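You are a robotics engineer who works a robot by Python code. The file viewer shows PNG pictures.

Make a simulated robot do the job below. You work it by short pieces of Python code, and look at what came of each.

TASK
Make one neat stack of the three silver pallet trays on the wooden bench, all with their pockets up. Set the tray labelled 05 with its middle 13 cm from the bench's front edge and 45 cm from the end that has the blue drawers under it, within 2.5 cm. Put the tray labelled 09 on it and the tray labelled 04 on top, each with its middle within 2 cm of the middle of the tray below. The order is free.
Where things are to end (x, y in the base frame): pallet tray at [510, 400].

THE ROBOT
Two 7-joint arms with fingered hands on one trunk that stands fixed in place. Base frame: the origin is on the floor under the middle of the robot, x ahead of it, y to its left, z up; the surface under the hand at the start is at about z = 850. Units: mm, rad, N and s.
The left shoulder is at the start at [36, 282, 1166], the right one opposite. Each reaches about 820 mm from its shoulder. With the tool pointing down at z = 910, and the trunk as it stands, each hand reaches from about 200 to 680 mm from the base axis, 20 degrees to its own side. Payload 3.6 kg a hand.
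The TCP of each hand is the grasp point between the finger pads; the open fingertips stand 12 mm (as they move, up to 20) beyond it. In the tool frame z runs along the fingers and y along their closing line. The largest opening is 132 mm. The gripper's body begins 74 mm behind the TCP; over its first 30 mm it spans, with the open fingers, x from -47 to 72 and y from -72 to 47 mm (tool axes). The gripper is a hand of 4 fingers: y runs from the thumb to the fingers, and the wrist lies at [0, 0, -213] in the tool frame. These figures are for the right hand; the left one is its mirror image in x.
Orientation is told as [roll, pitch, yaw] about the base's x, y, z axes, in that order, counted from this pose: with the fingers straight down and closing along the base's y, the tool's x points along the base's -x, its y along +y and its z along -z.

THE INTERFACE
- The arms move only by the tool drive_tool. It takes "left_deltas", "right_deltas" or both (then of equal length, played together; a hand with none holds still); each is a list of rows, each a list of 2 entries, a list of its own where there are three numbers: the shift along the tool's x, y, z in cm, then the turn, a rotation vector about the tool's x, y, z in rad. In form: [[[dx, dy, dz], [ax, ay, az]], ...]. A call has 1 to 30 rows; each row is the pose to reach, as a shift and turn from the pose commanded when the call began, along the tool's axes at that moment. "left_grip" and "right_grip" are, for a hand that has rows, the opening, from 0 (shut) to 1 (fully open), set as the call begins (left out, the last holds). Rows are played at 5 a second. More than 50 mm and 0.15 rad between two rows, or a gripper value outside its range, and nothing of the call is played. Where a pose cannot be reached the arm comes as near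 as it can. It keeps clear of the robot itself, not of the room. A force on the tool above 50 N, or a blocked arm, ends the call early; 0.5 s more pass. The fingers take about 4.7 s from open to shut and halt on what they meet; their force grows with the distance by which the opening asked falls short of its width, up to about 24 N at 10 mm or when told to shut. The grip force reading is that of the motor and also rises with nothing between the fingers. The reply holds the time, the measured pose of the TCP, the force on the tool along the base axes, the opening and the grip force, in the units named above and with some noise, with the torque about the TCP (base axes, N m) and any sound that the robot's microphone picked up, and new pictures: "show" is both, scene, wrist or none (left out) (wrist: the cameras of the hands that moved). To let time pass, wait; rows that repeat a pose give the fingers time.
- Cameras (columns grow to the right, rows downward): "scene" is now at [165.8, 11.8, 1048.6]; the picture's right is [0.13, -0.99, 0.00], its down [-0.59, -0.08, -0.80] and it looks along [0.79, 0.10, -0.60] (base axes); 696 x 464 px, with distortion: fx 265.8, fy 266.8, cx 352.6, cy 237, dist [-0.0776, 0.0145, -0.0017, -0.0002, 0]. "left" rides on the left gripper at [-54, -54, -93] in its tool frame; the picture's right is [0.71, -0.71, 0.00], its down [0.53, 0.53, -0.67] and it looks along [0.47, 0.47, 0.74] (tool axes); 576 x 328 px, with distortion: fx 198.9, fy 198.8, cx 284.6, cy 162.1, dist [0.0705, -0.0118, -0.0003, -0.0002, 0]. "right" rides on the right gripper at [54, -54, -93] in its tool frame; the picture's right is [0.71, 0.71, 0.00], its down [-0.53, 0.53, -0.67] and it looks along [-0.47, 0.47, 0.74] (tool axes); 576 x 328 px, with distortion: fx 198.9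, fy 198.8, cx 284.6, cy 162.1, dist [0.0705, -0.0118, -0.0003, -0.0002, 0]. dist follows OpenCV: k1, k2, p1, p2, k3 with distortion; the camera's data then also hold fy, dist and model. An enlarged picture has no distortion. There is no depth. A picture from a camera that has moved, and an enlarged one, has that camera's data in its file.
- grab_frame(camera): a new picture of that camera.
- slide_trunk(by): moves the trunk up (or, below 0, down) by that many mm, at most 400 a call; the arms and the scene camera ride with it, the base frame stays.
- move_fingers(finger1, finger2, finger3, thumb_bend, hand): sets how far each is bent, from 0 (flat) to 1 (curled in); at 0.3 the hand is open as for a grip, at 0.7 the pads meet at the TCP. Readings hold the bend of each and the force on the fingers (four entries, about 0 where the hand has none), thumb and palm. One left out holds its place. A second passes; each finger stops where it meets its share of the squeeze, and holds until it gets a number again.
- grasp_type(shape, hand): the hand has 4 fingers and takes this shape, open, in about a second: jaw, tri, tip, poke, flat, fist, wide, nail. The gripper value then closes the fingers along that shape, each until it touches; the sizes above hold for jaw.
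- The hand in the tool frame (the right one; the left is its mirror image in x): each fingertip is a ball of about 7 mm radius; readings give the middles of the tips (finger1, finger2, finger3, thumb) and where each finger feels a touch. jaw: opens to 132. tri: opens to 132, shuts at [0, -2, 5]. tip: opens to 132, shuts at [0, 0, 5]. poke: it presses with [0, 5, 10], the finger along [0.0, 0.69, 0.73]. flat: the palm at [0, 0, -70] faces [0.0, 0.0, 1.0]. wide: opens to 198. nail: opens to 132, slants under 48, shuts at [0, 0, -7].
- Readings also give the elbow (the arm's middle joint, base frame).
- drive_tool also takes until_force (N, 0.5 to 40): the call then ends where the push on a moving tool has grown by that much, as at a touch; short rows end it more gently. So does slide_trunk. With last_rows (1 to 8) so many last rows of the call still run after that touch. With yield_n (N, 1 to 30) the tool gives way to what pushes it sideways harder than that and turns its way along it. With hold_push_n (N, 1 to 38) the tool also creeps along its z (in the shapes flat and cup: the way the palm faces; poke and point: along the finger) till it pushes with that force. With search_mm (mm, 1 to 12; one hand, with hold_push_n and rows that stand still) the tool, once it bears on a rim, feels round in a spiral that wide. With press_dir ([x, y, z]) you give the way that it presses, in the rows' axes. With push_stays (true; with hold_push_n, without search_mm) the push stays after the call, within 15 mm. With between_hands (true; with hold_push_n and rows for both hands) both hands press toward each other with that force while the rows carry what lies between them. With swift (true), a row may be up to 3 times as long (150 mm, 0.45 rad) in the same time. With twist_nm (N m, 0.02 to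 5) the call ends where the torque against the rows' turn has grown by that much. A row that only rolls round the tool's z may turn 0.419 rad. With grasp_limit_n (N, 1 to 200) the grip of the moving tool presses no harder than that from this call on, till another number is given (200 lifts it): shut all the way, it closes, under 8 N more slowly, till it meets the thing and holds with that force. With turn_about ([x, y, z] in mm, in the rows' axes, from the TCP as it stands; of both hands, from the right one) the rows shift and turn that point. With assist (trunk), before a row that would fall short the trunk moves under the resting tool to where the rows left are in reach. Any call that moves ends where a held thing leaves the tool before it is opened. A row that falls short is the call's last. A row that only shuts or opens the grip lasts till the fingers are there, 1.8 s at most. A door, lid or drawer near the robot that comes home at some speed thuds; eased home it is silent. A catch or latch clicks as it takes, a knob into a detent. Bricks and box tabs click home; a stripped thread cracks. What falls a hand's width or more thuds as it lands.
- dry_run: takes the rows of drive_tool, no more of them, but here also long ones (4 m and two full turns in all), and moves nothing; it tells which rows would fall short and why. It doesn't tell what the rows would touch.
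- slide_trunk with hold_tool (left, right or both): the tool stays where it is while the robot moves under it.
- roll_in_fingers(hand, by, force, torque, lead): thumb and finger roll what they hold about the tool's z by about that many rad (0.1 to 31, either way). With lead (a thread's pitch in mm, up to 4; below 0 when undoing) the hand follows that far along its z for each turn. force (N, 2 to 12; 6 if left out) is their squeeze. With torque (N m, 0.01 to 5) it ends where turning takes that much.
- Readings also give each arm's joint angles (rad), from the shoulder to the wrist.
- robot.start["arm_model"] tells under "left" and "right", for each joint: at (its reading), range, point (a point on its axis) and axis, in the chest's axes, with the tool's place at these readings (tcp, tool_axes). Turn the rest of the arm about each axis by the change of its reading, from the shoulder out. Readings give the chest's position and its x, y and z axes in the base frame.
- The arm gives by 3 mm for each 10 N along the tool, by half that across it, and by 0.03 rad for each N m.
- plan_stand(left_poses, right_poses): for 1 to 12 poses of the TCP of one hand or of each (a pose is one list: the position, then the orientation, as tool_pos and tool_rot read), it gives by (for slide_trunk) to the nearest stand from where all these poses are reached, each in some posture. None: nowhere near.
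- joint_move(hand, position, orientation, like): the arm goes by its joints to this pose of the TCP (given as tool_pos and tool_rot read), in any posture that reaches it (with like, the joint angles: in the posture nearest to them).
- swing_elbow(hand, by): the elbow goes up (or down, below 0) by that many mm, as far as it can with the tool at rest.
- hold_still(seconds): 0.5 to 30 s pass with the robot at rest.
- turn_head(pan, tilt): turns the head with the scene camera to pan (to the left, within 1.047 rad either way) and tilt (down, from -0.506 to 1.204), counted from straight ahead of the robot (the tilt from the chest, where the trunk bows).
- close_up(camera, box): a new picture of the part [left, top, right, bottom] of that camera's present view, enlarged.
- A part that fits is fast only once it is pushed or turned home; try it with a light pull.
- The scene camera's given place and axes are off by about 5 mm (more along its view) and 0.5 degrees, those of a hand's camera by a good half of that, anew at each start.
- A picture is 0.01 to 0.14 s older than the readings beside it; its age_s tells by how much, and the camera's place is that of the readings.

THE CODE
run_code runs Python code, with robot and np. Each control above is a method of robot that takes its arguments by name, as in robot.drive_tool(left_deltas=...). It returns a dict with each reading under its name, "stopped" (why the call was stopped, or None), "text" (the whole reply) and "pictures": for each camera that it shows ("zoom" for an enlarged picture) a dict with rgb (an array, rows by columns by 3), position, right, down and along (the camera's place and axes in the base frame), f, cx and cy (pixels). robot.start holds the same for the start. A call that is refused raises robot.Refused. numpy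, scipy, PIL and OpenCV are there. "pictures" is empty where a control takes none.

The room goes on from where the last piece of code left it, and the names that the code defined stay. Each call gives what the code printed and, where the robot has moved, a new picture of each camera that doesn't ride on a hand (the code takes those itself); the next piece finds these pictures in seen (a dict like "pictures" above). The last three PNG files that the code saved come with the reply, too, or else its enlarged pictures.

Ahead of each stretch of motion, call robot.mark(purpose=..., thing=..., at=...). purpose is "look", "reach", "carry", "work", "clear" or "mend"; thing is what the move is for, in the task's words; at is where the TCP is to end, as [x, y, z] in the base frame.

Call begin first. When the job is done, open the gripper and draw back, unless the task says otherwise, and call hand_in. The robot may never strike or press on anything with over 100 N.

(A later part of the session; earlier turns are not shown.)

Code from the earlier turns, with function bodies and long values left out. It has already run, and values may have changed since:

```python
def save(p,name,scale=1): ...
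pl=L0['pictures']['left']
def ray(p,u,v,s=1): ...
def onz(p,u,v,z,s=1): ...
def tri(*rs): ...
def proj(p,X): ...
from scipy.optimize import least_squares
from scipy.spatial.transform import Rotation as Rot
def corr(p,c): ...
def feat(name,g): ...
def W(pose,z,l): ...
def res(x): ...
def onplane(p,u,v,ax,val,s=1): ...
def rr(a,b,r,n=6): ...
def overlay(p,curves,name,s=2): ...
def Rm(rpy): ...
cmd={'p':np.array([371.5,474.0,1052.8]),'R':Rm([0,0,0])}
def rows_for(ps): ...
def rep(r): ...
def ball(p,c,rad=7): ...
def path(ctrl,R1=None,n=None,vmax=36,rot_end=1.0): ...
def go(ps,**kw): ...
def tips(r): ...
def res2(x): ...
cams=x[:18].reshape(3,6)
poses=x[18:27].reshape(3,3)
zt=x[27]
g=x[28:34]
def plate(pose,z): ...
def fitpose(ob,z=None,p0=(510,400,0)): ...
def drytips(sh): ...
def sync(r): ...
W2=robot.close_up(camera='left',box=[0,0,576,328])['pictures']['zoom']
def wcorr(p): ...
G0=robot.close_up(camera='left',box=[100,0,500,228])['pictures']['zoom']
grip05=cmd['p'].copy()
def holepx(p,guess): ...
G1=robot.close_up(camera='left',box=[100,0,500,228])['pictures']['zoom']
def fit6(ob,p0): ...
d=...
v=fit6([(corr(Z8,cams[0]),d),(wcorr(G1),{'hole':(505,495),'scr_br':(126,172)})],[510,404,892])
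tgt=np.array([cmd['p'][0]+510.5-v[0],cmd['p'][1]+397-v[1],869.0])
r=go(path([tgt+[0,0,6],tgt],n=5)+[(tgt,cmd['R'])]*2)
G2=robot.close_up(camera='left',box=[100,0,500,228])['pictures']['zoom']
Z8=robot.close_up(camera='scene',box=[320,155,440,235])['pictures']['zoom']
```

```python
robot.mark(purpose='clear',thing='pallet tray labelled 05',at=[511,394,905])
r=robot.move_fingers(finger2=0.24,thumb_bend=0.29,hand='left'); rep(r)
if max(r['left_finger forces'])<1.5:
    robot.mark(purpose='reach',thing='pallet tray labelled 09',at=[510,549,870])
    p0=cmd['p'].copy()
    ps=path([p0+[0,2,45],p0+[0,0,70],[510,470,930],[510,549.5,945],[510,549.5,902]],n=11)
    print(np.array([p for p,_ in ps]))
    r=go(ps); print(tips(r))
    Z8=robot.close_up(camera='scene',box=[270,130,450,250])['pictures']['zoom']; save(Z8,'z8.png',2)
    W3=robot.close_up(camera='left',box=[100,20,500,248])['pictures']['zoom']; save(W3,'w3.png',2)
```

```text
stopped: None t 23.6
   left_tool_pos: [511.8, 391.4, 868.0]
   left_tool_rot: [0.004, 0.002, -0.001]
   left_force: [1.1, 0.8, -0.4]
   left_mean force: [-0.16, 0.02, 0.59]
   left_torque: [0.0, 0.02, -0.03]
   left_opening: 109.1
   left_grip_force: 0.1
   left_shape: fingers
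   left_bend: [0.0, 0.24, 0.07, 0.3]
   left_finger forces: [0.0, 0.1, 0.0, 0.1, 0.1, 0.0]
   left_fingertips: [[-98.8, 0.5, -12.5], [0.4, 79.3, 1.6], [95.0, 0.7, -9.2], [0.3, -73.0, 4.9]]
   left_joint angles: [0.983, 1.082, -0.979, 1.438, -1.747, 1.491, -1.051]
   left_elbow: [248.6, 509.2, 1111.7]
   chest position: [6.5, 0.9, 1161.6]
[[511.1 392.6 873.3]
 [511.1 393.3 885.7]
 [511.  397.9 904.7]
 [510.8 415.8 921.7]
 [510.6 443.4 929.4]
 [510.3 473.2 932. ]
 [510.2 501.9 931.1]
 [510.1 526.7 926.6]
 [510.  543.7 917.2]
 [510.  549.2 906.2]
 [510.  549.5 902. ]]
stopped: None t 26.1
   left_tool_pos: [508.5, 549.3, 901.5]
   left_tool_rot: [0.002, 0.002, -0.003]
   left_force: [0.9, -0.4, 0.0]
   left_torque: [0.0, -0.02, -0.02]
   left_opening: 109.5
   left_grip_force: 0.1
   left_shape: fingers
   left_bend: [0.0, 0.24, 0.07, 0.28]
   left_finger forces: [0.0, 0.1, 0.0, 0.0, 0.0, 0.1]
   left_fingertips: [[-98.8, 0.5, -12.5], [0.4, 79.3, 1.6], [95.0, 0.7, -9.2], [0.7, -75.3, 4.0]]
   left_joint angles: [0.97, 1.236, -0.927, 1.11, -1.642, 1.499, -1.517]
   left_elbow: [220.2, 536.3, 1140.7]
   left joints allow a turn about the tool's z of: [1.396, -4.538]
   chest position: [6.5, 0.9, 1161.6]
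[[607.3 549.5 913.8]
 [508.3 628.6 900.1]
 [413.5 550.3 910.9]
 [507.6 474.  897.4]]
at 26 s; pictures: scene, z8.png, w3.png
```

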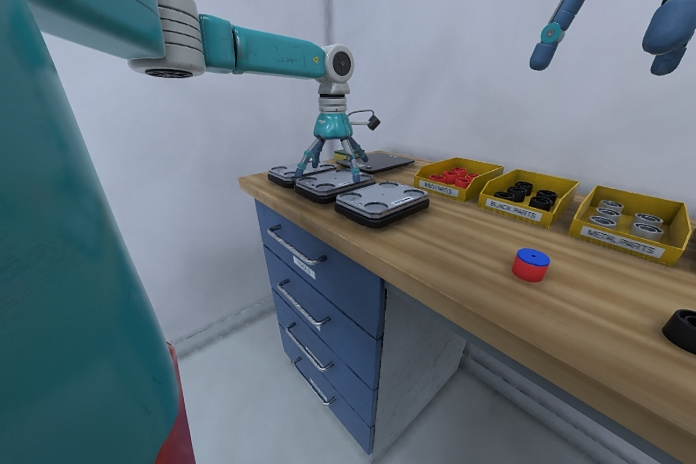

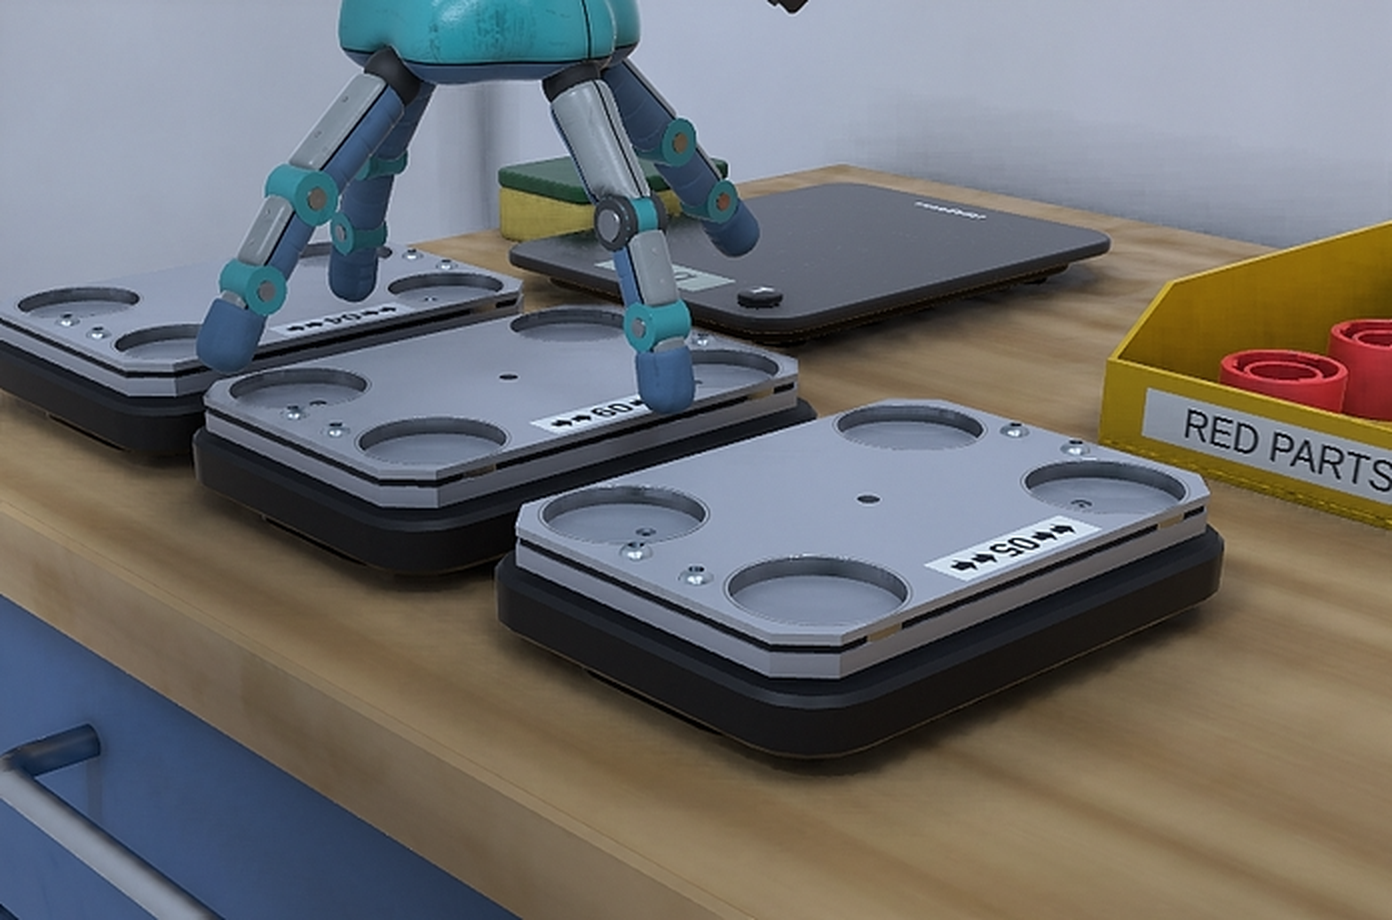

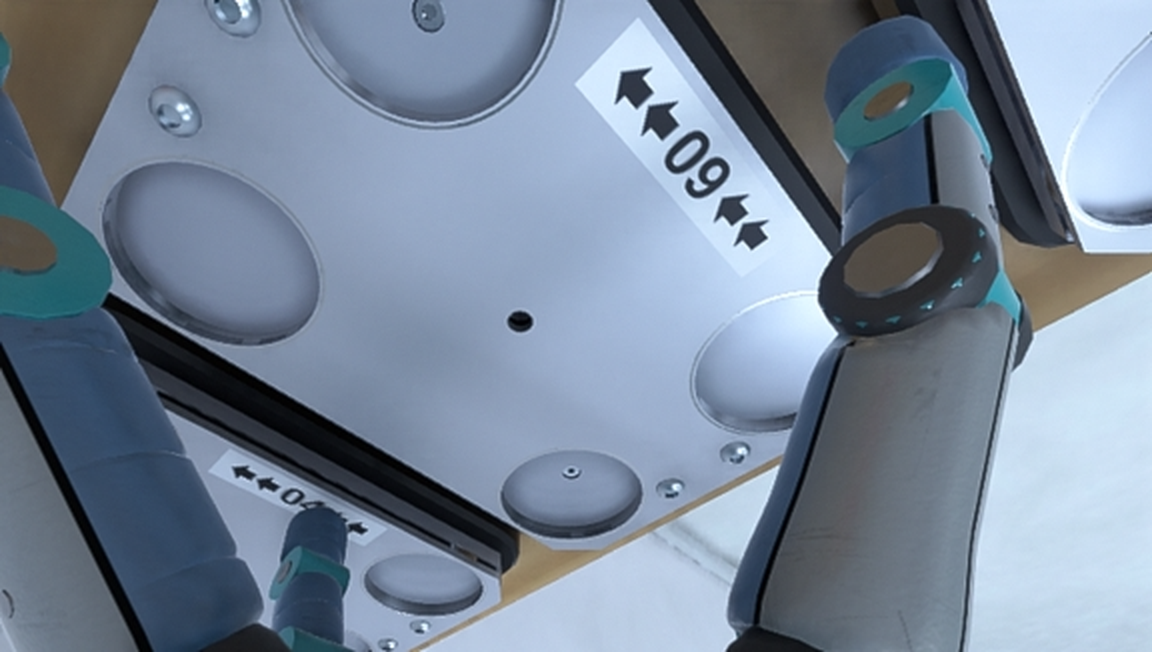

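```python
Z8c=corr(Z8,cams[0]);W3c=wcorr(W3)
P05=fitpose([(Z8c,{'hole':(868,499),'scr_fl':(635,544),'scr_fr':(696,569),'scr_bl':(1016,424),'scr_br':(1076,442),'c_fr1':(771,634),'c_fr2':(843,635),'c_br1':(1209,491),'c_fl1':(515,527)})],zt)
d={'hole':(520,321),'scr_bl':(169,113),'scr_fl':(671,492),'scr_fr':(737,456),'c_fl1':(603,549),'c_fl2':(553,549)}
P09=fitpose([(W3c,d)],zt,(510,548,0)); fitpose([(W3c,d)],None,(510,548,0))
print('04 edge',onz(W3c,499,577,zt,2),onz(W3c,163,408,zt,2),'05 edge',onz(W3c,1085,252,zt,2))
r=robot.move_fingers(finger2=0.33,hand='left'); rep(r); print(tips(r))
W3=robot.close_up(camera='left',box=[150,130,350,244])['pictures']['zoom']; W3c=wcorr(W3)
overlay(W3c,[(ball(W3c,c),'red') for c in tips(r)]+[(plate(P09,zt),'yellow'),(plate(poses[2],zt),'yellow')],'w3.png')
```

```text
pose [510.61, 397.978, -0.004] rms px 0.54
pose [511.317, 548.615, -0.002] rms px 1.85
pose [510.923, 549.557, 0.001, 882.609] rms px 0.72
04 edge [444.1 628.5 884.8] [555.9 630.2 884.8] 05 edge [442.9 457.  884.8]
stopped: None t 27.0
   left_tool_pos: [508.6, 549.2, 902.0]
   left_tool_rot: [0.004, 0.002, -0.001]
   left_force: [1.0, 0.4, -0.2]
   left_mean force: [0.09, -0.11, -0.11]
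   left_torque: [-0.03, 0.0, 0.0]
   left_opening: 109.4
   left_grip_force: 0.0
   left_shape: fingers
   left_bend: [0.0, 0.33, 0.07, 0.31]
   left_finger forces: [0.0, 0.1, 0.0, 0.0, 0.1, 0.0]
   left_fingertips: [[-98.8, 0.5, -12.5], [0.5, 67.7, 4.7], [95.0, 0.7, -9.2], [-0.3, -73.9, 3.5]]
   left_joint angles: [0.972, 1.236, -0.927, 1.112, -1.642, 1.499, -1.515]
   left_elbow: [221.2, 538.1, 1140.4]
   chest position: [6.4, 0.9, 1161.6]
[[607.4 549.6 914.3]
 [508.2 616.9 897.6]
 [413.6 550.  911.4]
 [508.8 475.3 898.2]]
at 27 s; pictures: scene, w3.png
```

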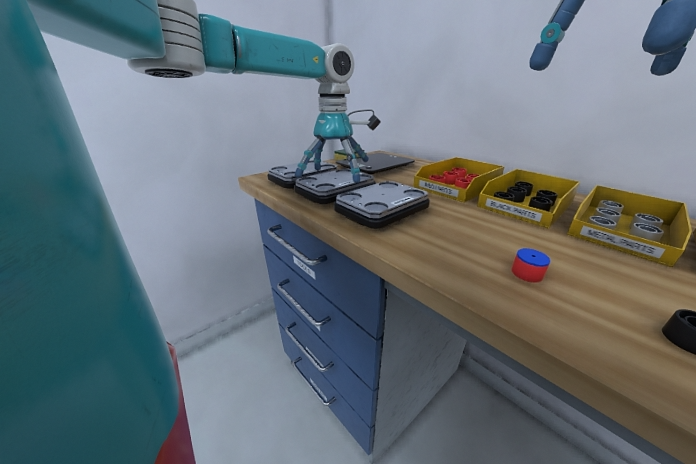

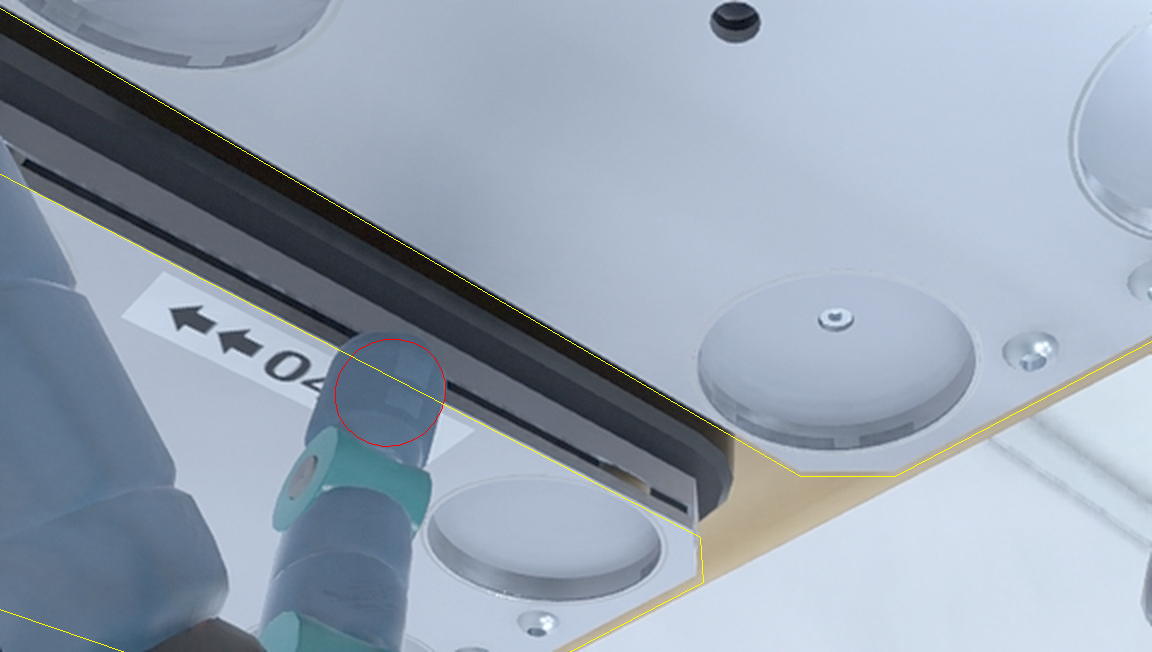

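```python
robot.mark(purpose='reach',thing='pallet tray labelled 09',at=[511,551,869])
r=go(path([[512,551.2,896],[512,551.2,885],[512,551.2,868.7]],n=6),until_force=7); print(tips(r))
Z8=robot.close_up(camera='scene',box=[275,135,395,215])['pictures']['zoom']; save(Z8,'z8.png',2)
G0=robot.close_up(camera='left',box=[100,40,500,268])['pictures']['zoom']; save(G0,'g0.png',2)
```

```text
stopped: None t 29.1
   left_tool_pos: [511.9, 551.0, 867.8]
   left_tool_rot: [0.004, 0.002, -0.001]
   left_force: [-0.1, 1.1, 0.9]
   left_torque: [-0.01, -0.03, -0.03]
   left_opening: 109.4
   left_grip_force: 0.5
   left_shape: fingers
   left_bend: [0.0, 0.33, 0.07, 0.31]
   left_finger forces: [0.0, 0.8, 0.4, 0.1, 0.0, 0.0]
   left_fingertips: [[-98.8, 0.5, -12.5], [0.2, 67.3, 5.2], [95.0, 0.7, -9.2], [-0.3, -73.9, 3.5]]
   left_touch: [-, [-0.5, 60.9, 1.8], -, -]
   left_joint angles: [0.942, 1.182, -0.944, 1.044, -1.663, 1.44, -1.543]
   left_elbow: [225.9, 528.1, 1124.3]
   left joints allow a turn about the tool's z of: [1.396, -4.538]
   chest position: [6.4, 0.9, 1161.6]
[[610.7 551.4 880.1]
 [511.8 618.3 862.9]
 [416.9 551.8 877.2]
 [512.1 477.1 864. ]]
at 29 s; pictures: scene, z8.png, g0.png
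```

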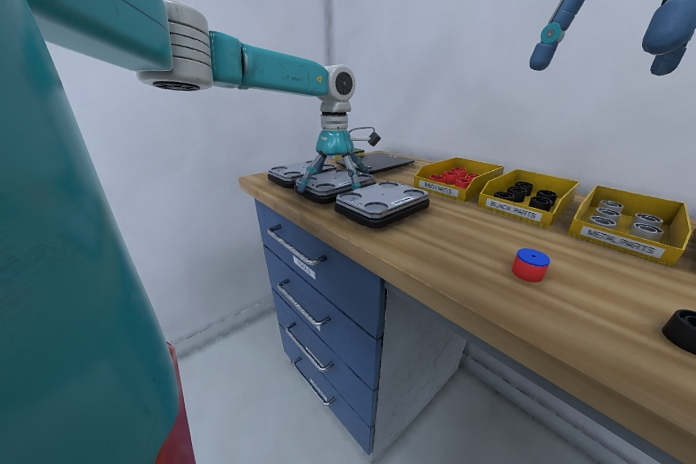

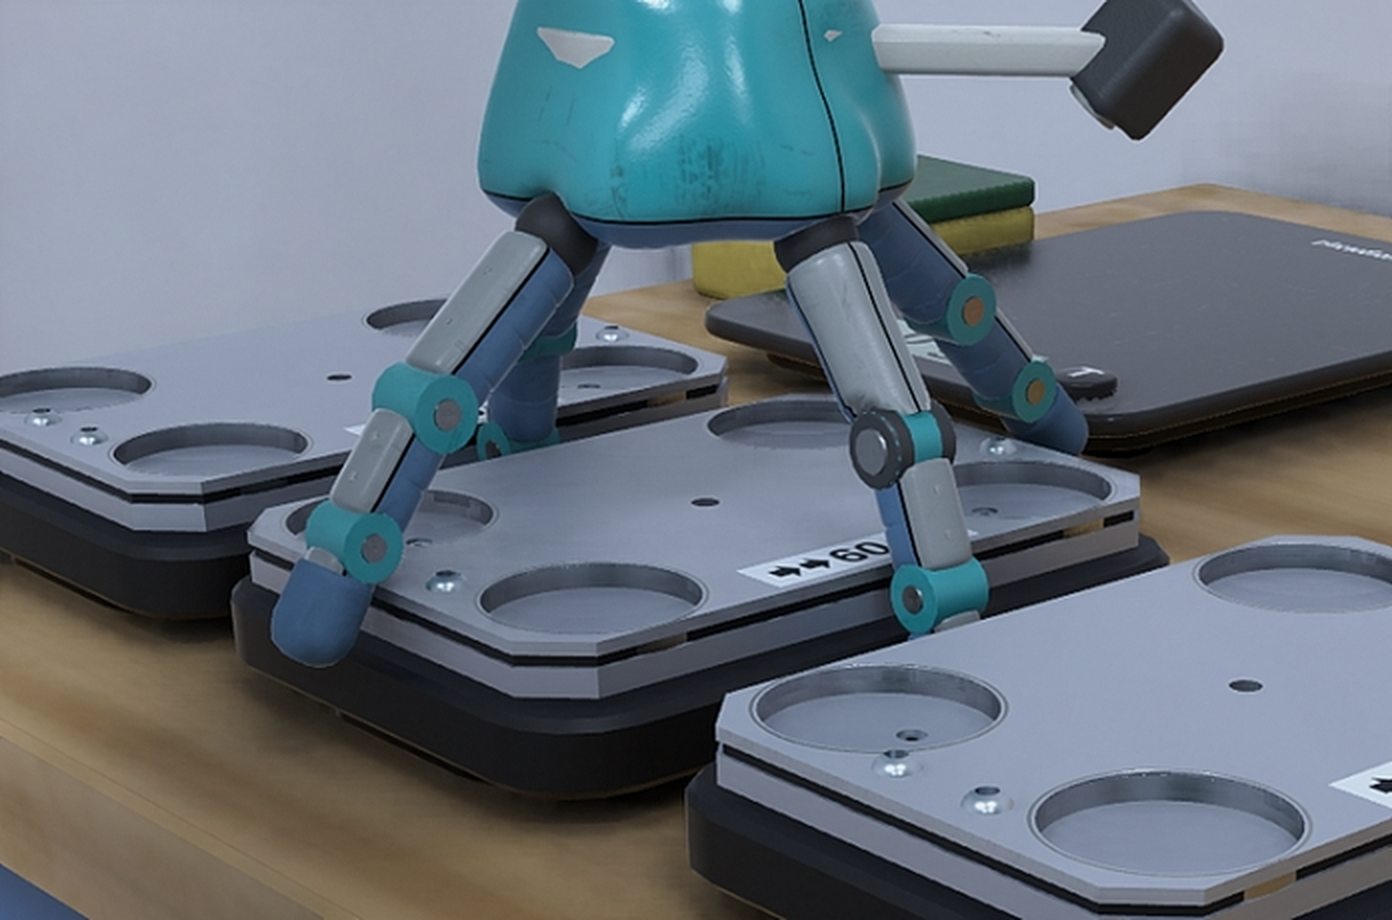

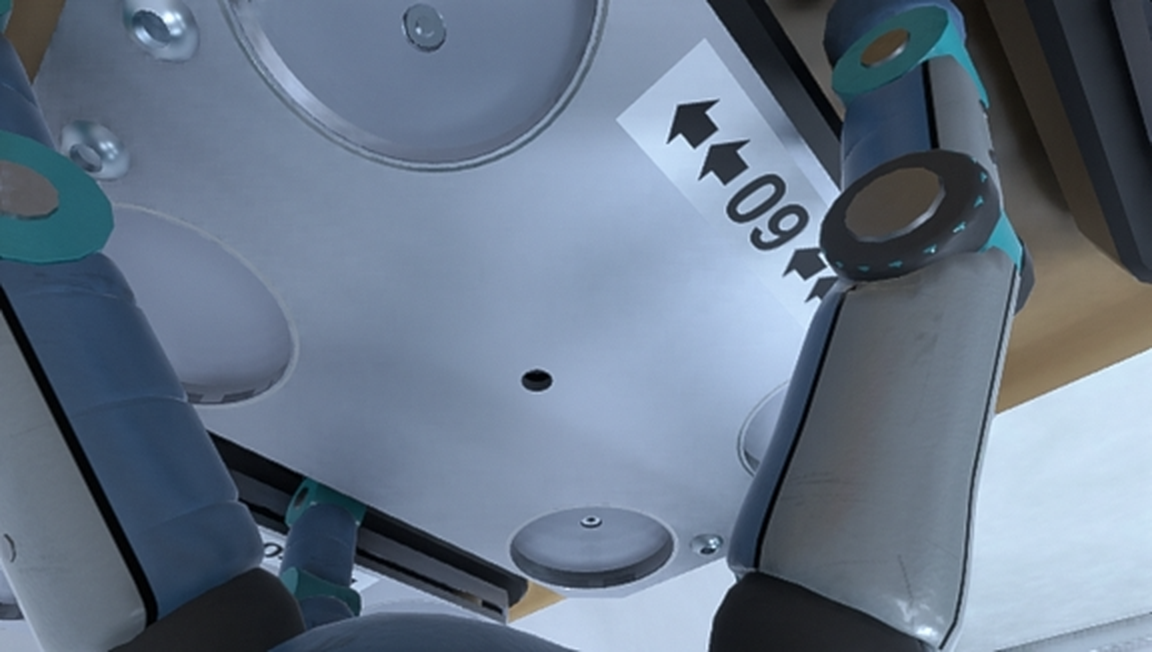

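```python
r=robot.move_fingers(finger2=0.6,thumb_bend=0.6,hand='left'); rep(r); print(tips(r))
G0=robot.close_up(camera='left',box=[100,40,500,268])['pictures']['zoom']
grip09=cmd['p'].copy()
if min(r['left_finger forces'][1],r['left_finger forces'][4])>9:
    robot.mark(purpose='carry',thing='pallet tray labelled 09',at=[510.6,398,906])
    r=go(path([grip09+[0,-1.5,14]],n=4))
Z8=robot.close_up(camera='scene',box=[275,135,395,215])['pictures']['zoom']; save(Z8,'z8.png',2)
G1=robot.close_up(camera='left',box=[100,40,500,268])['pictures']['zoom']; save(G1,'g1.png',2)
print(holepx(G0,(268,190)),holepx(G1,(268,190)))
```

```text
stopped: None t 30.2
   left_tool_pos: [514.0, 546.9, 868.6]
   left_tool_rot: [-0.01, 0.0, -0.004]
   left_force: [-1.5, -4.9, 1.9]
   left_mean force: [-0.45, -2.64, 1.2]
   left_torque: [-0.36, 0.0, -0.01]
   left_opening: 102.0
   left_grip_force: 16.2
   left_shape: fingers
   left_bend: [0.0, 0.28, 0.07, 0.31]
   left_finger forces: [0.0, 15.2, 0.1, 0.0, 17.3, 0.0]
   left_fingertips: [[-98.8, 0.5, -12.5], [-0.1, 77.2, 2.0], [95.0, 0.7, -9.2], [-0.2, -57.9, 10.3]]
   left_touch: [-, [0.0, 71.9, -2.9], -, [0.0, -54.4, 0.7]]
   left_joint angles: [0.944, 1.18, -0.939, 1.044, -1.649, 1.442, -1.548]
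   left_elbow: [225.9, 528.1, 1124.3]
   chest position: [6.2, 0.3, 1161.6]
[[612.8 547.1 881.1]
 [514.4 624.1 865.8]
 [419.  548.1 877.8]
 [514.  488.9 858.9]]
stopped: None t 31.6
   left_tool_pos: [512.0, 551.0, 882.3]
   left_tool_rot: [0.0, 0.001, 0.0]
   left_force: [1.2, -0.1, -5.7]
   left_torque: [-0.06, 0.0, 0.02]
   left_opening: 100.5
   left_grip_force: 14.8
   left_shape: fingers
   left_bend: [0.0, 0.24, 0.07, 0.31]
   left_finger forces: [0.0, 14.7, 0.0, 0.0, 15.3, 0.0]
   left_fingertips: [[-98.8, 0.5, -12.5], [0.0, 79.6, 0.6], [95.0, 0.7, -9.2], [0.6, -55.0, 11.2]]
   left_touch: [-, [-0.2, 74.3, -6.0], -, [0.1, -50.8, 3.3]]
   left_joint angles: [0.958, 1.201, -0.937, 1.066, -1.653, 1.466, -1.534]
   left_elbow: [221.9, 532.0, 1129.8]
   left joints allow a turn about the tool's z of: [1.396, -4.538]
   chest position: [6.4, 0.6, 1160.6]
[254.3 200.6] [252.6 203.3]
at 32 s; pictures: scene, z8.png, g1.png
```

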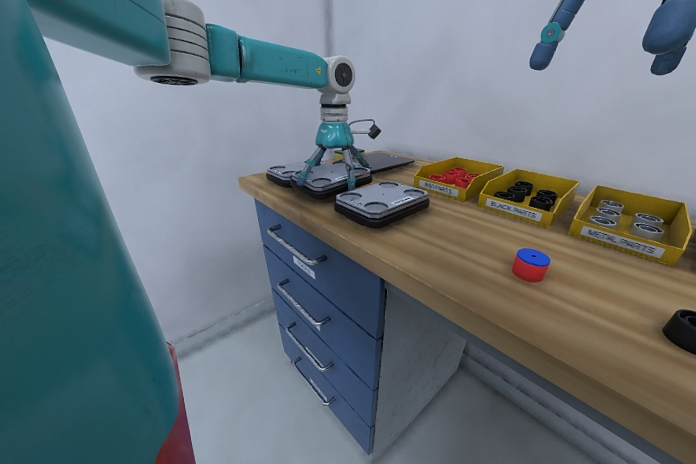

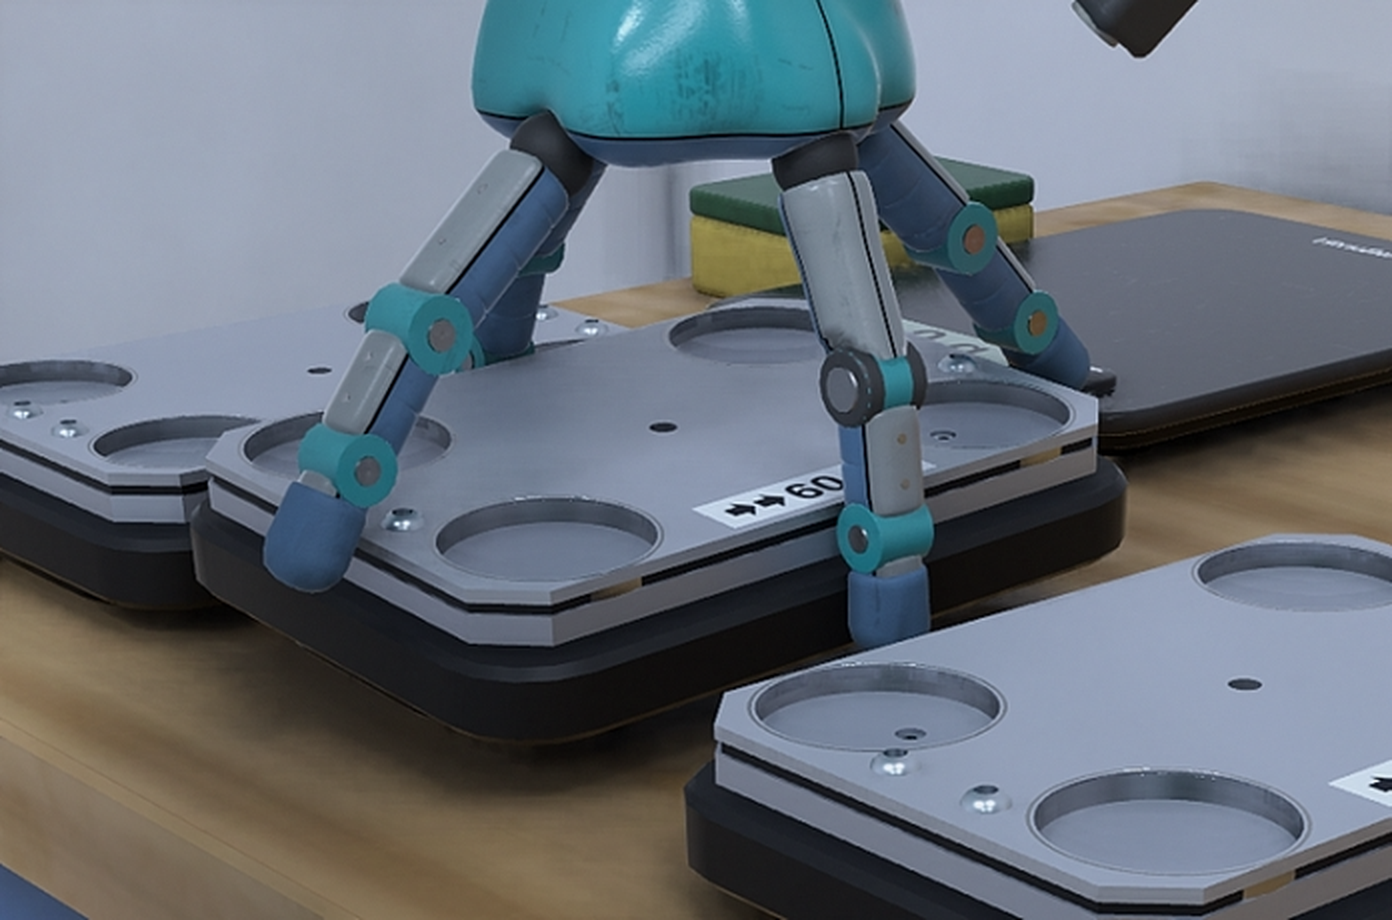

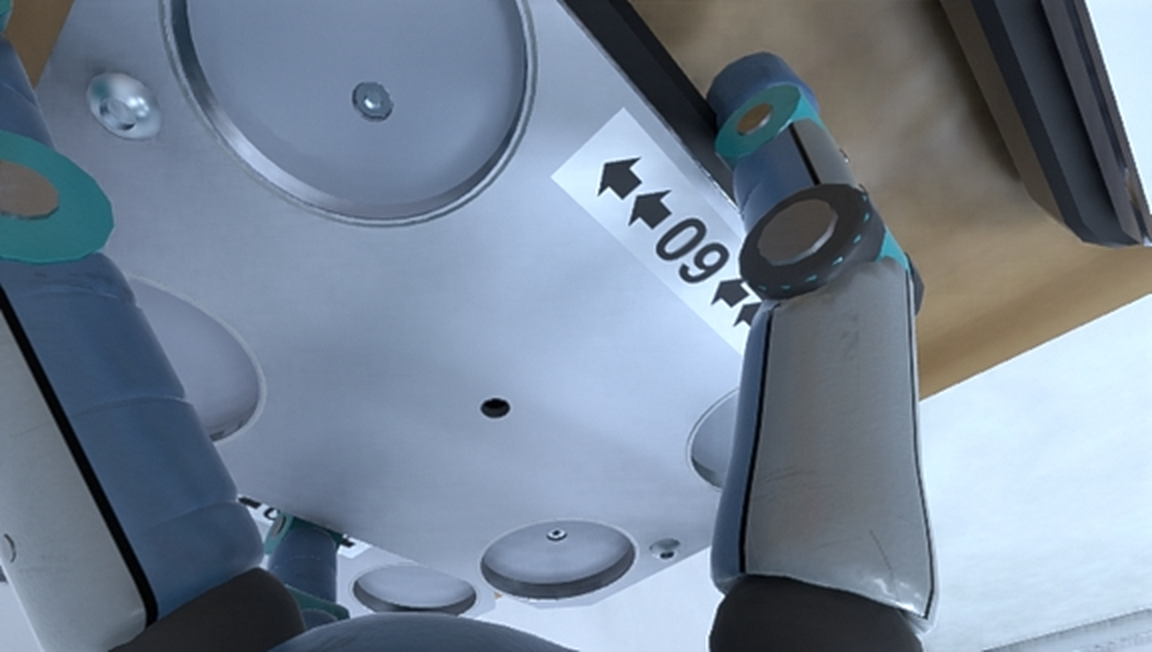

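```python
Z8c=corr(Z8,cams[0])
d={'hole':(663,427),'scr_fr':(403,513),'scr_br':(958,357),'c_fr1':(464,590),'c_fr2':(553,591),'c_br1':(1098,421),'c_br2':(1097,399),'c_fl1':(204,458),'c_fl2':(224,432)}
v=fit6([(Z8c,d),(wcorr(G1),{'hole':(495,408),'scr_br':(115,112),'scr_fl':(666,552),'c_fl1':(592,604)})],[510,560,897])
v2=fit6([(Z8c,d)],[510,560,897])
P04=fitpose([(Z8c,{'hole':(319,371),'scr_fl':(22,403),'scr_fr':(68,423),'scr_br':(591,321),'c_fr1':(110,474),'c_fr2':(181,474)})],zt,(510,690,0))
print(onz(Z8c,1245,684,zt,2))
rG1=r
```

```text
pose6 [509.028, 559.921, 897.661, 0.058, -0.044, 0.0] rms px 1.09
pose6 [509.065, 559.616, 897.822, 0.059, -0.043, 0.001] rms px 0.68
pose [509.659, 694.391, 0.001] rms px 0.37
[510.4 398.  884.8]
at 32 s; pictures: none, as the robot has not moved
```

```python
dR=Rot.from_rotvec(v[3:]).inv().as_matrix()
R1=dR@cmd['R']
off=dR@(cmd['p']-v[:3])
tgt=np.array([510.5,398,zt+35+14])+off
p0=cmd['p'].copy()
ps=path([p0+[0,-6,50],p0+[0,-10,48],tgt+[0,50,10],tgt+[0,0,14],tgt],R1=R1,n=13)
print(np.array([p for p,_ in ps]))
d=robot.dry_run(left_deltas=rows_for(ps))['text']; assert 'every row' in d,d
robot.mark(purpose='carry',thing='pallet tray labelled 09',at=(tgt-[0,0,14]).round(1).tolist())
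r=go(ps)
Z8=robot.close_up(camera='scene',box=[315,140,450,230])['pictures']['zoom']; save(Z8,'z8.png',2)
G1=robot.close_up(camera='left',box=[100,40,500,268])['pictures']['zoom']; save(G1,'g1.png',2)
```

```text
[[512.  549.4 885.5]
 [512.  548.2 893.6]
 [512.  544.8 906.4]
 [512.1 533.5 919.3]
 [512.2 514.1 925.8]
 [512.3 491.7 928.5]
 [512.5 468.5 929.5]
 [512.6 445.9 929.6]
 [512.7 425.3 929.1]
 [512.8 408.  927.9]
 [512.8 394.9 925.7]
 [512.8 387.8 921.9]
 [512.8 386.9 919.3]]
stopped: None t 34.5
   left_tool_pos: [512.9, 386.4, 920.6]
   left_tool_rot: [-0.055, 0.048, 0.0]
   left_force: [0.7, 0.6, -5.9]
   left_torque: [-0.08, -0.01, 0.0]
   left_opening: 100.1
   left_grip_force: 14.6
   left_shape: fingers
   left_bend: [0.0, 0.24, 0.07, 0.31]
   left_finger forces: [0.0, 14.7, 0.0, 0.1, 15.0, 0.0]
   left_fingertips: [[-98.8, 0.5, -12.5], [0.2, 79.8, -0.1], [95.0, 0.7, -9.2], [0.6, -55.0, 11.2]]
   left_touch: [-, [0.7, 75.2, -5.7], -, [-0.3, -51.4, 3.4]]
   left_joint angles: [1.063, 1.108, -0.941, 1.41, -1.627, 1.602, -1.08]
   left_elbow: [254.6, 506.2, 1136.5]
   left joints allow a turn about the tool's z of: [1.92, -4.014]
   chest position: [6.6, 0.6, 1160.6]
at 35 s; pictures: scene, z8.png, g1.png
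```

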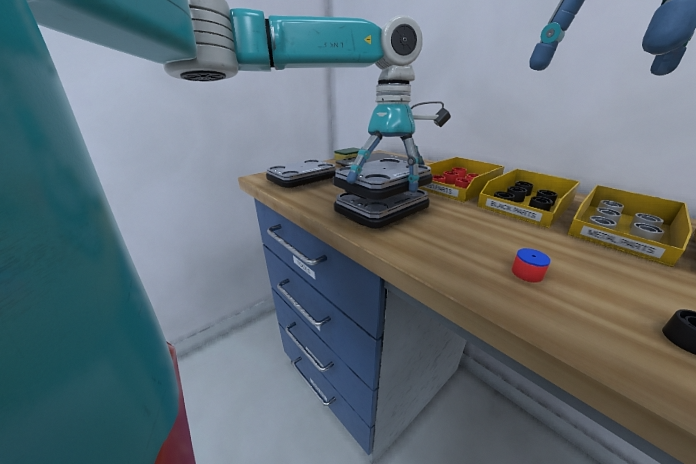

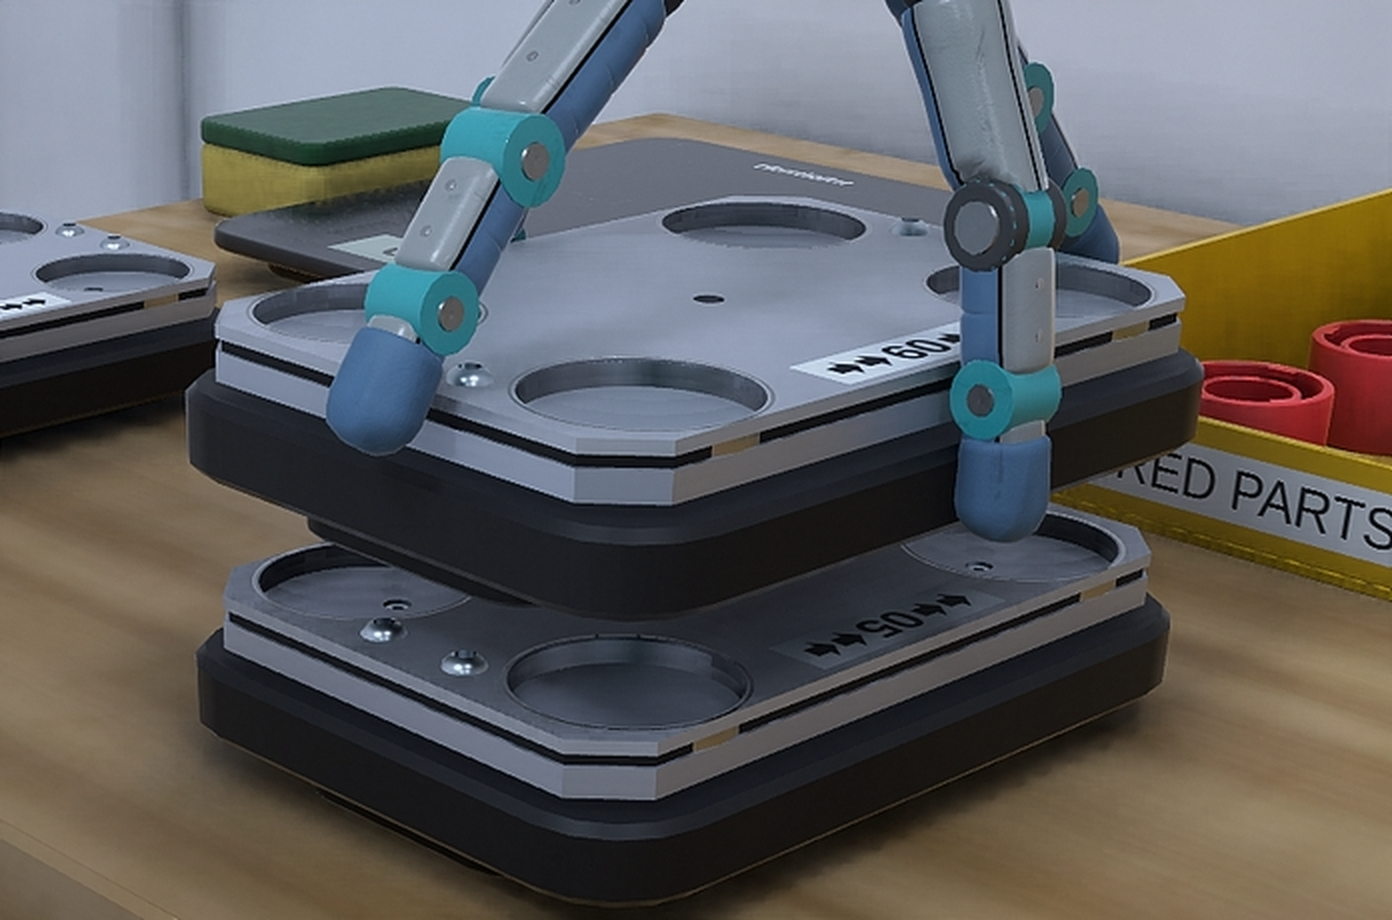

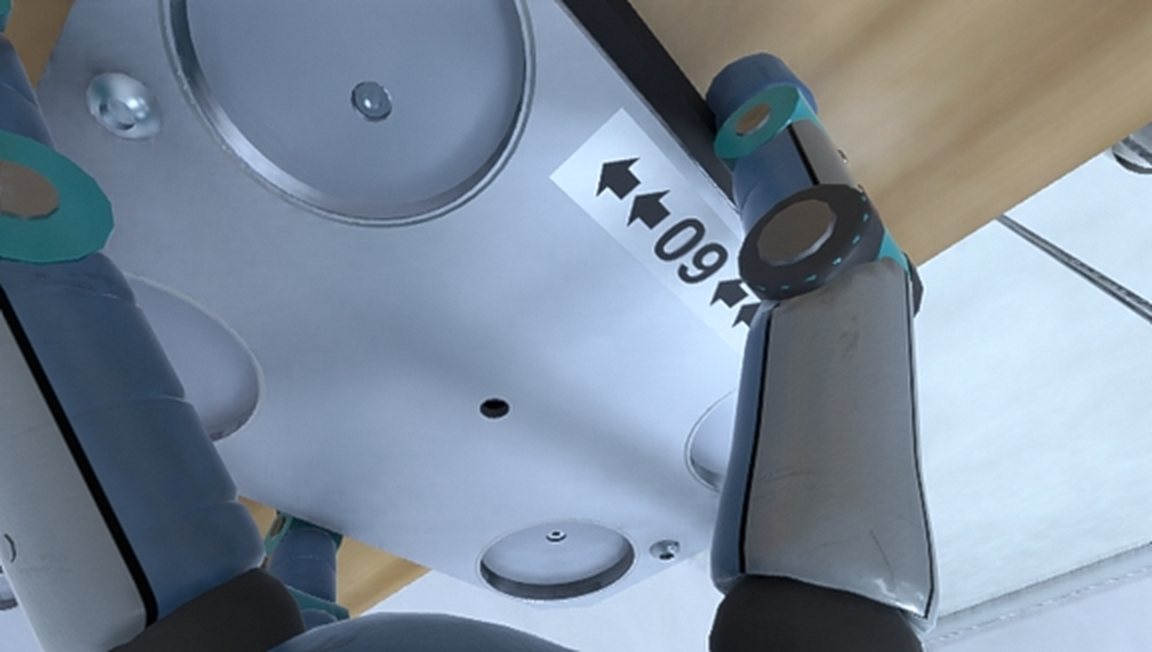

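```python
Z8c=corr(Z8,cams[0])
d={'hole':(709,299),'scr_fr':(470,367),'scr_bl':(911,220),'c_fr1':(576,439),'c_fr2':(674,441),'c_br1':(1184,297),'c_br2':(1168,277),'c_fl1':(216,321),'c_fl2':(229,299)}
v=fit6([(Z8c,d),(wcorr(G1),{'hole':(494,408),'scr_br':(115,112),'scr_fl':(666,553),'c_fl1':(591,606)})],[510,398,934])
fit6([(Z8c,d)],[510,398,934])
P05=fitpose([(Z8c,{'scr_fl':(384,622),'scr_fr':(465,655),'c_fr1':(564,741),'c_fr2':(658,743),'c_br1':(1151,555),'c_fl1':(223,599)})],zt)
dl=np.array([P05[0]-v[0],P05[1]-v[1],0]); print(dl); assert np.linalg.norm(dl)<6
p0=cmd['p'].copy()
ps=[(p0+dl*min(1,z/7)-[0,0,z],cmd['R']) for z in (3,7,10,12,13.5,15,16.5,18,19.5)]
r=go(ps,until_force=5)
Z8=robot.close_up(camera='scene',box=[315,140,450,230])['pictures']['zoom']; save(Z8,'z8.png',2)
```

```text
pose6 [511.143, 398.624, 935.212, 0.006, 0.008, -0.001] rms px 1.1
pose6 [513.007, 400.144, 934.757, 0.009, 0.007, -0.004] rms px 0.43
pose [510.065, 397.537, -0.004] rms px 0.63
[-1.1 -1.1  0. ]
stopped: stopped in row 9 (left hand): the force on the tool changed by as much as was asked; the commanded pose now lies on the row's line, as far along as the tool got t 36.8
   left_tool_pos: [513.5, 385.4, 904.7]
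   left_tool_rot: [-0.057, 0.048, 0.0]
   left_force: [0.2, -0.1, -3.7]
   left_torque: [-0.13, -0.02, -0.01]
   left_opening: 100.1
   left_grip_force: 15.2
   left_shape: fingers
   left_bend: [0.0, 0.24, 0.07, 0.31]
   left_finger forces: [0.0, 14.6, 0.0, 0.0, 14.8, 0.0]
   left_fingertips: [[-98.8, 0.5, -12.5], [0.2, 79.8, -0.1], [95.0, 0.7, -9.2], [0.6, -55.0, 11.2]]
   left_touch: [-, [0.1, 75.4, -5.3], -, [-1.0, -51.0, 2.7]]
   left_joint angles: [1.04, 1.094, -0.951, 1.408, -1.641, 1.573, -1.08]
   left_elbow: [252.9, 504.7, 1124.4]
   left joints allow a turn about the tool's z of: [1.92, -4.014]
   chest position: [6.3, 0.5, 1160.6]
   stopped in row 9 (left hand): the force on the tool changed by as much as was asked; the commanded pose now lies on the row's line, as far along as the tool got
at 37 s; pictures: scene, z8.png
```

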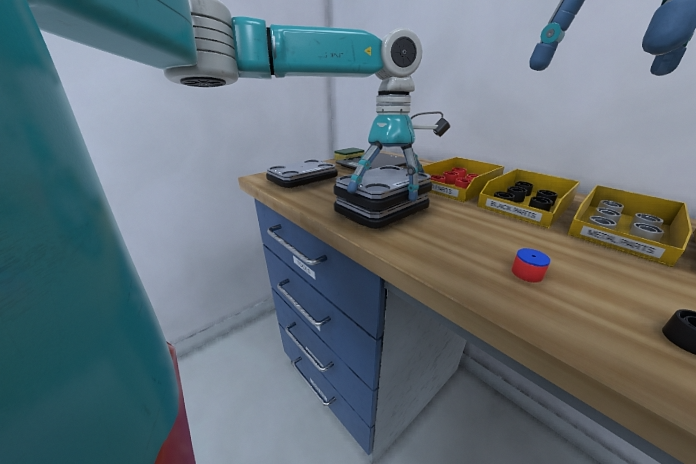

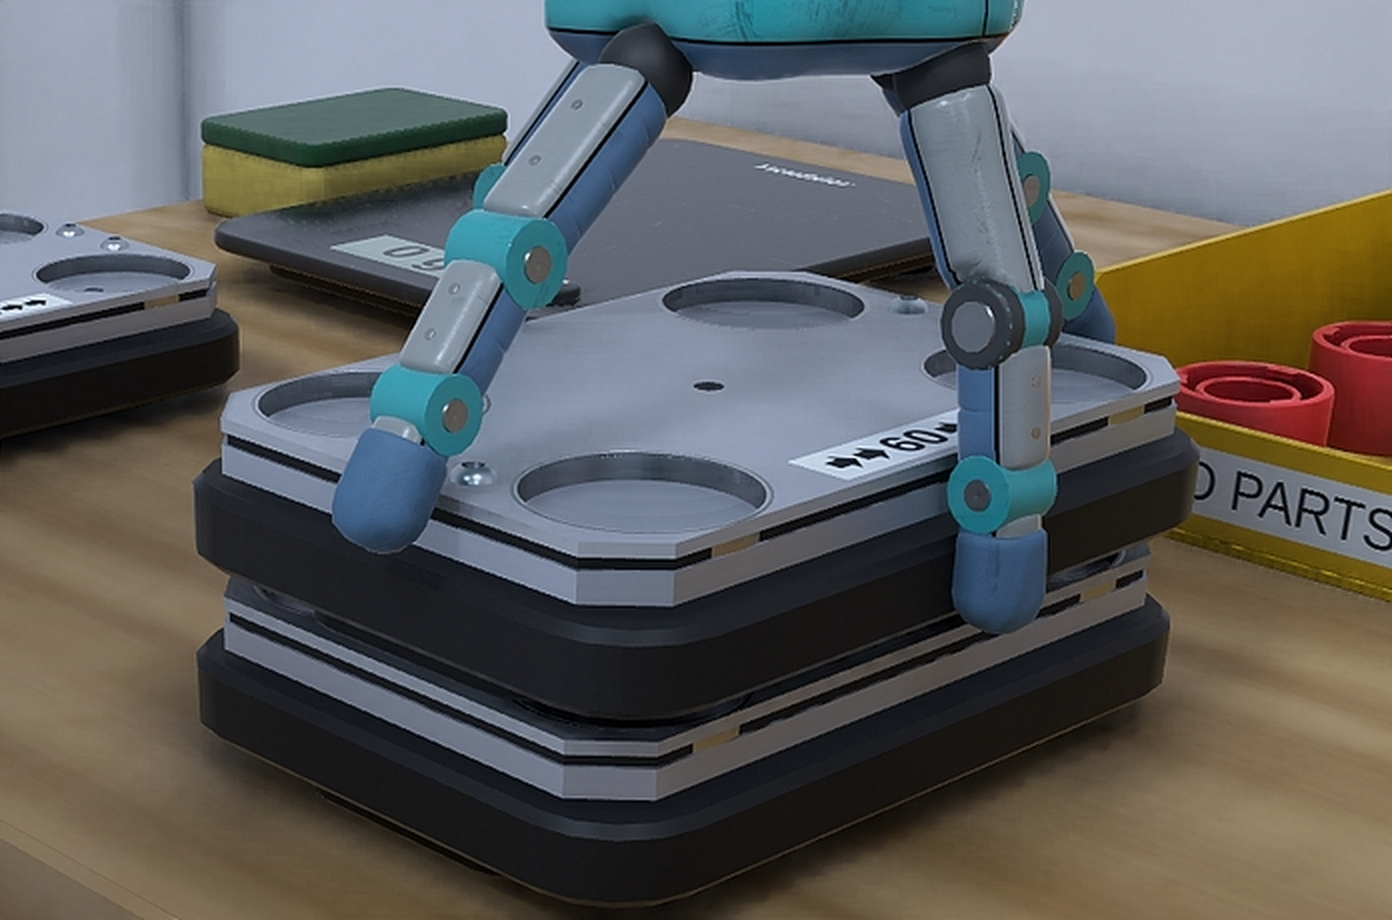

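```python
sync(r)
R04=Rm([0,-0.16,0])
print(robot.dry_run(left_deltas=rows_for([(np.array([507,687,z]),R04) for z in (950,905,866)]+[(np.array([510,690,866]),R04)]))['text'])
p=cmd['p']-[0,0,2.2]
r=go([(p,cmd['R'])]*3)
if r['left_mean force'][2]>-2.5:
    robot.mark(purpose='clear',thing='pallet tray labelled 09',at=[512,386,945])
    r=robot.move_fingers(finger2=0.19,thumb_bend=0.32,hand='left'); rep(r)
    if max(r['left_finger forces'])<1.5:
        p0=cmd['p'].copy()
        ps=path([p0+[0,2,55],p0+[0,0,85],[509,560,970],[507,687,965],[507,687,903]],R1=R04,n=16,rot_end=0.9)
        d=robot.dry_run(left_deltas=rows_for(ps))['text']; assert 'every row' in d,d
        print(np.array([p for p,_ in ps]))
        robot.mark(purpose='reach',thing='pallet tray labelled 04',at=[507,687,869])
        r=go(ps); print(tips(r))
Z8=robot.close_up(camera='scene',box=[315,140,450,230])['pictures']['zoom']; save(Z8,'z8.png',2)
Z9=robot.close_up(camera='scene',box=[245,120,360,197])['pictures']['zoom']; save(Z9,'z9.png',2)
W3=robot.close_up(camera='left',box=[100,0,500,228])['pictures']['zoom']; save(W3,'w3.png',2)
```

```text
cmd [512.2 385.4 904.3] [-0.0576, 0.0443, -0.0013]
every row is in reach
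left fingertips at the last pose, as now bent (base frame): [[606.0, 690.0, 894.0], [510.0, 770.0, 866.0], [415.0, 690.0, 860.0], [512.0, 635.0, 855.0]]
stopped: None t 37.5
   left_tool_pos: [513.0, 385.6, 904.3]
   left_tool_rot: [-0.057, 0.047, 0.0]
   left_force: [2.4, -0.7, 0.6]
   left_mean force: [1.53, -0.64, -0.02]
   left_torque: [-0.12, -0.02, -0.01]
   left_opening: 100.1
   left_grip_force: 14.8
   left_shape: fingers
   left_bend: [0.0, 0.24, 0.08, 0.31]
   left_finger forces: [0.0, 14.2, 0.1, 0.0, 14.5, 0.0]
   left_fingertips: [[-98.8, 0.5, -12.5], [0.2, 79.8, -0.1], [95.0, 0.7, -9.2], [0.6, -55.0, 11.2]]
   left_touch: [-, [0.0, 74.6, -6.1], -, [0.2, -50.5, 3.5]]
   left_joint angles: [1.038, 1.096, -0.949, 1.41, -1.641, 1.569, -1.08]
   left_elbow: [252.4, 509.5, 1127.5]
   left joints allow a turn about the tool's z of: [1.92, -4.014]
   chest position: [6.2, 0.2, 1160.7]
stopped: None t 38.6
   left_tool_pos: [510.7, 385.7, 902.4]
   left_tool_rot: [-0.055, 0.047, 0.001]
   left_force: [1.2, 0.7, 0.0]
   left_mean force: [0.39, -0.29, 0.37]
   left_torque: [0.01, 0.02, -0.01]
   left_opening: 106.7
   left_grip_force: 0.2
   left_shape: fingers
   left_bend: [0.0, 0.18, 0.08, 0.32]
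   left_finger forces: [0.0, 0.2, 0.0, 0.0, 0.0, 0.0]
   left_fingertips: [[-98.8, 0.5, -12.5], [-0.3, 85.2, -1.4], [95.0, 0.7, -9.2], [0.1, -70.2, 5.3]]
   left_joint angles: [1.035, 1.096, -0.953, 1.412, -1.644, 1.567, -1.079]
   left_elbow: [250.8, 509.2, 1125.9]
   chest position: [5.9, 0.3, 1160.7]
[[512.2 385.6 905.6]
 [512.2 386.1 916. ]
 [512.1 389.2 932.5]
 [511.9 402.5 950.6]
 [511.4 427.7 961.7]
 [510.9 458.8 966.9]
 [510.3 493.1 968.3]
 [509.7 528.8 967.2]
 [509.  564.3 964. ]
 [508.5 598.2 958.8]
 [508.  628.9 951.5]
 [507.5 654.9 942. ]
 [507.2 674.1 929.9]
 [507.  684.2 916.5]
 [507.  686.8 906.5]
 [507.  687.  903. ]]
stopped: None t 42.5
   left_tool_pos: [506.0, 688.8, 903.4]
   left_tool_rot: [0.002, -0.163, 0.002]
   left_force: [0.1, 0.1, -0.4]
   left_torque: [-0.01, 0.0, 0.0]
   left_opening: 106.7
   left_grip_force: 0.1
   left_shape: fingers
   left_bend: [0.0, 0.18, 0.08, 0.32]
   left_finger forces: [0.0, 0.0, 0.0, 0.0, 0.1, 0.0]
   left_fingertips: [[-98.8, 0.5, -12.5], [0.0, 83.4, -0.6], [95.0, 0.7, -9.2], [0.1, -70.2, 5.3]]
   left_joint angles: [1.002, 1.189, -0.869, 0.518, -1.593, 1.358, -2.07]
   left_elbow: [232.3, 525.5, 1137.4]
   left joints allow a turn about the tool's z of: [0.873, -5.061]
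   chest position: [5.9, 0.3, 1160.7]
[[601.5 689.5 931.8]
 [505.7 772.2 904.2]
 [410.8 689.3 897.1]
 [506.9 618.6 898. ]]
at 42 s; pictures: scene, z8.png, z9.png, w3.png
```

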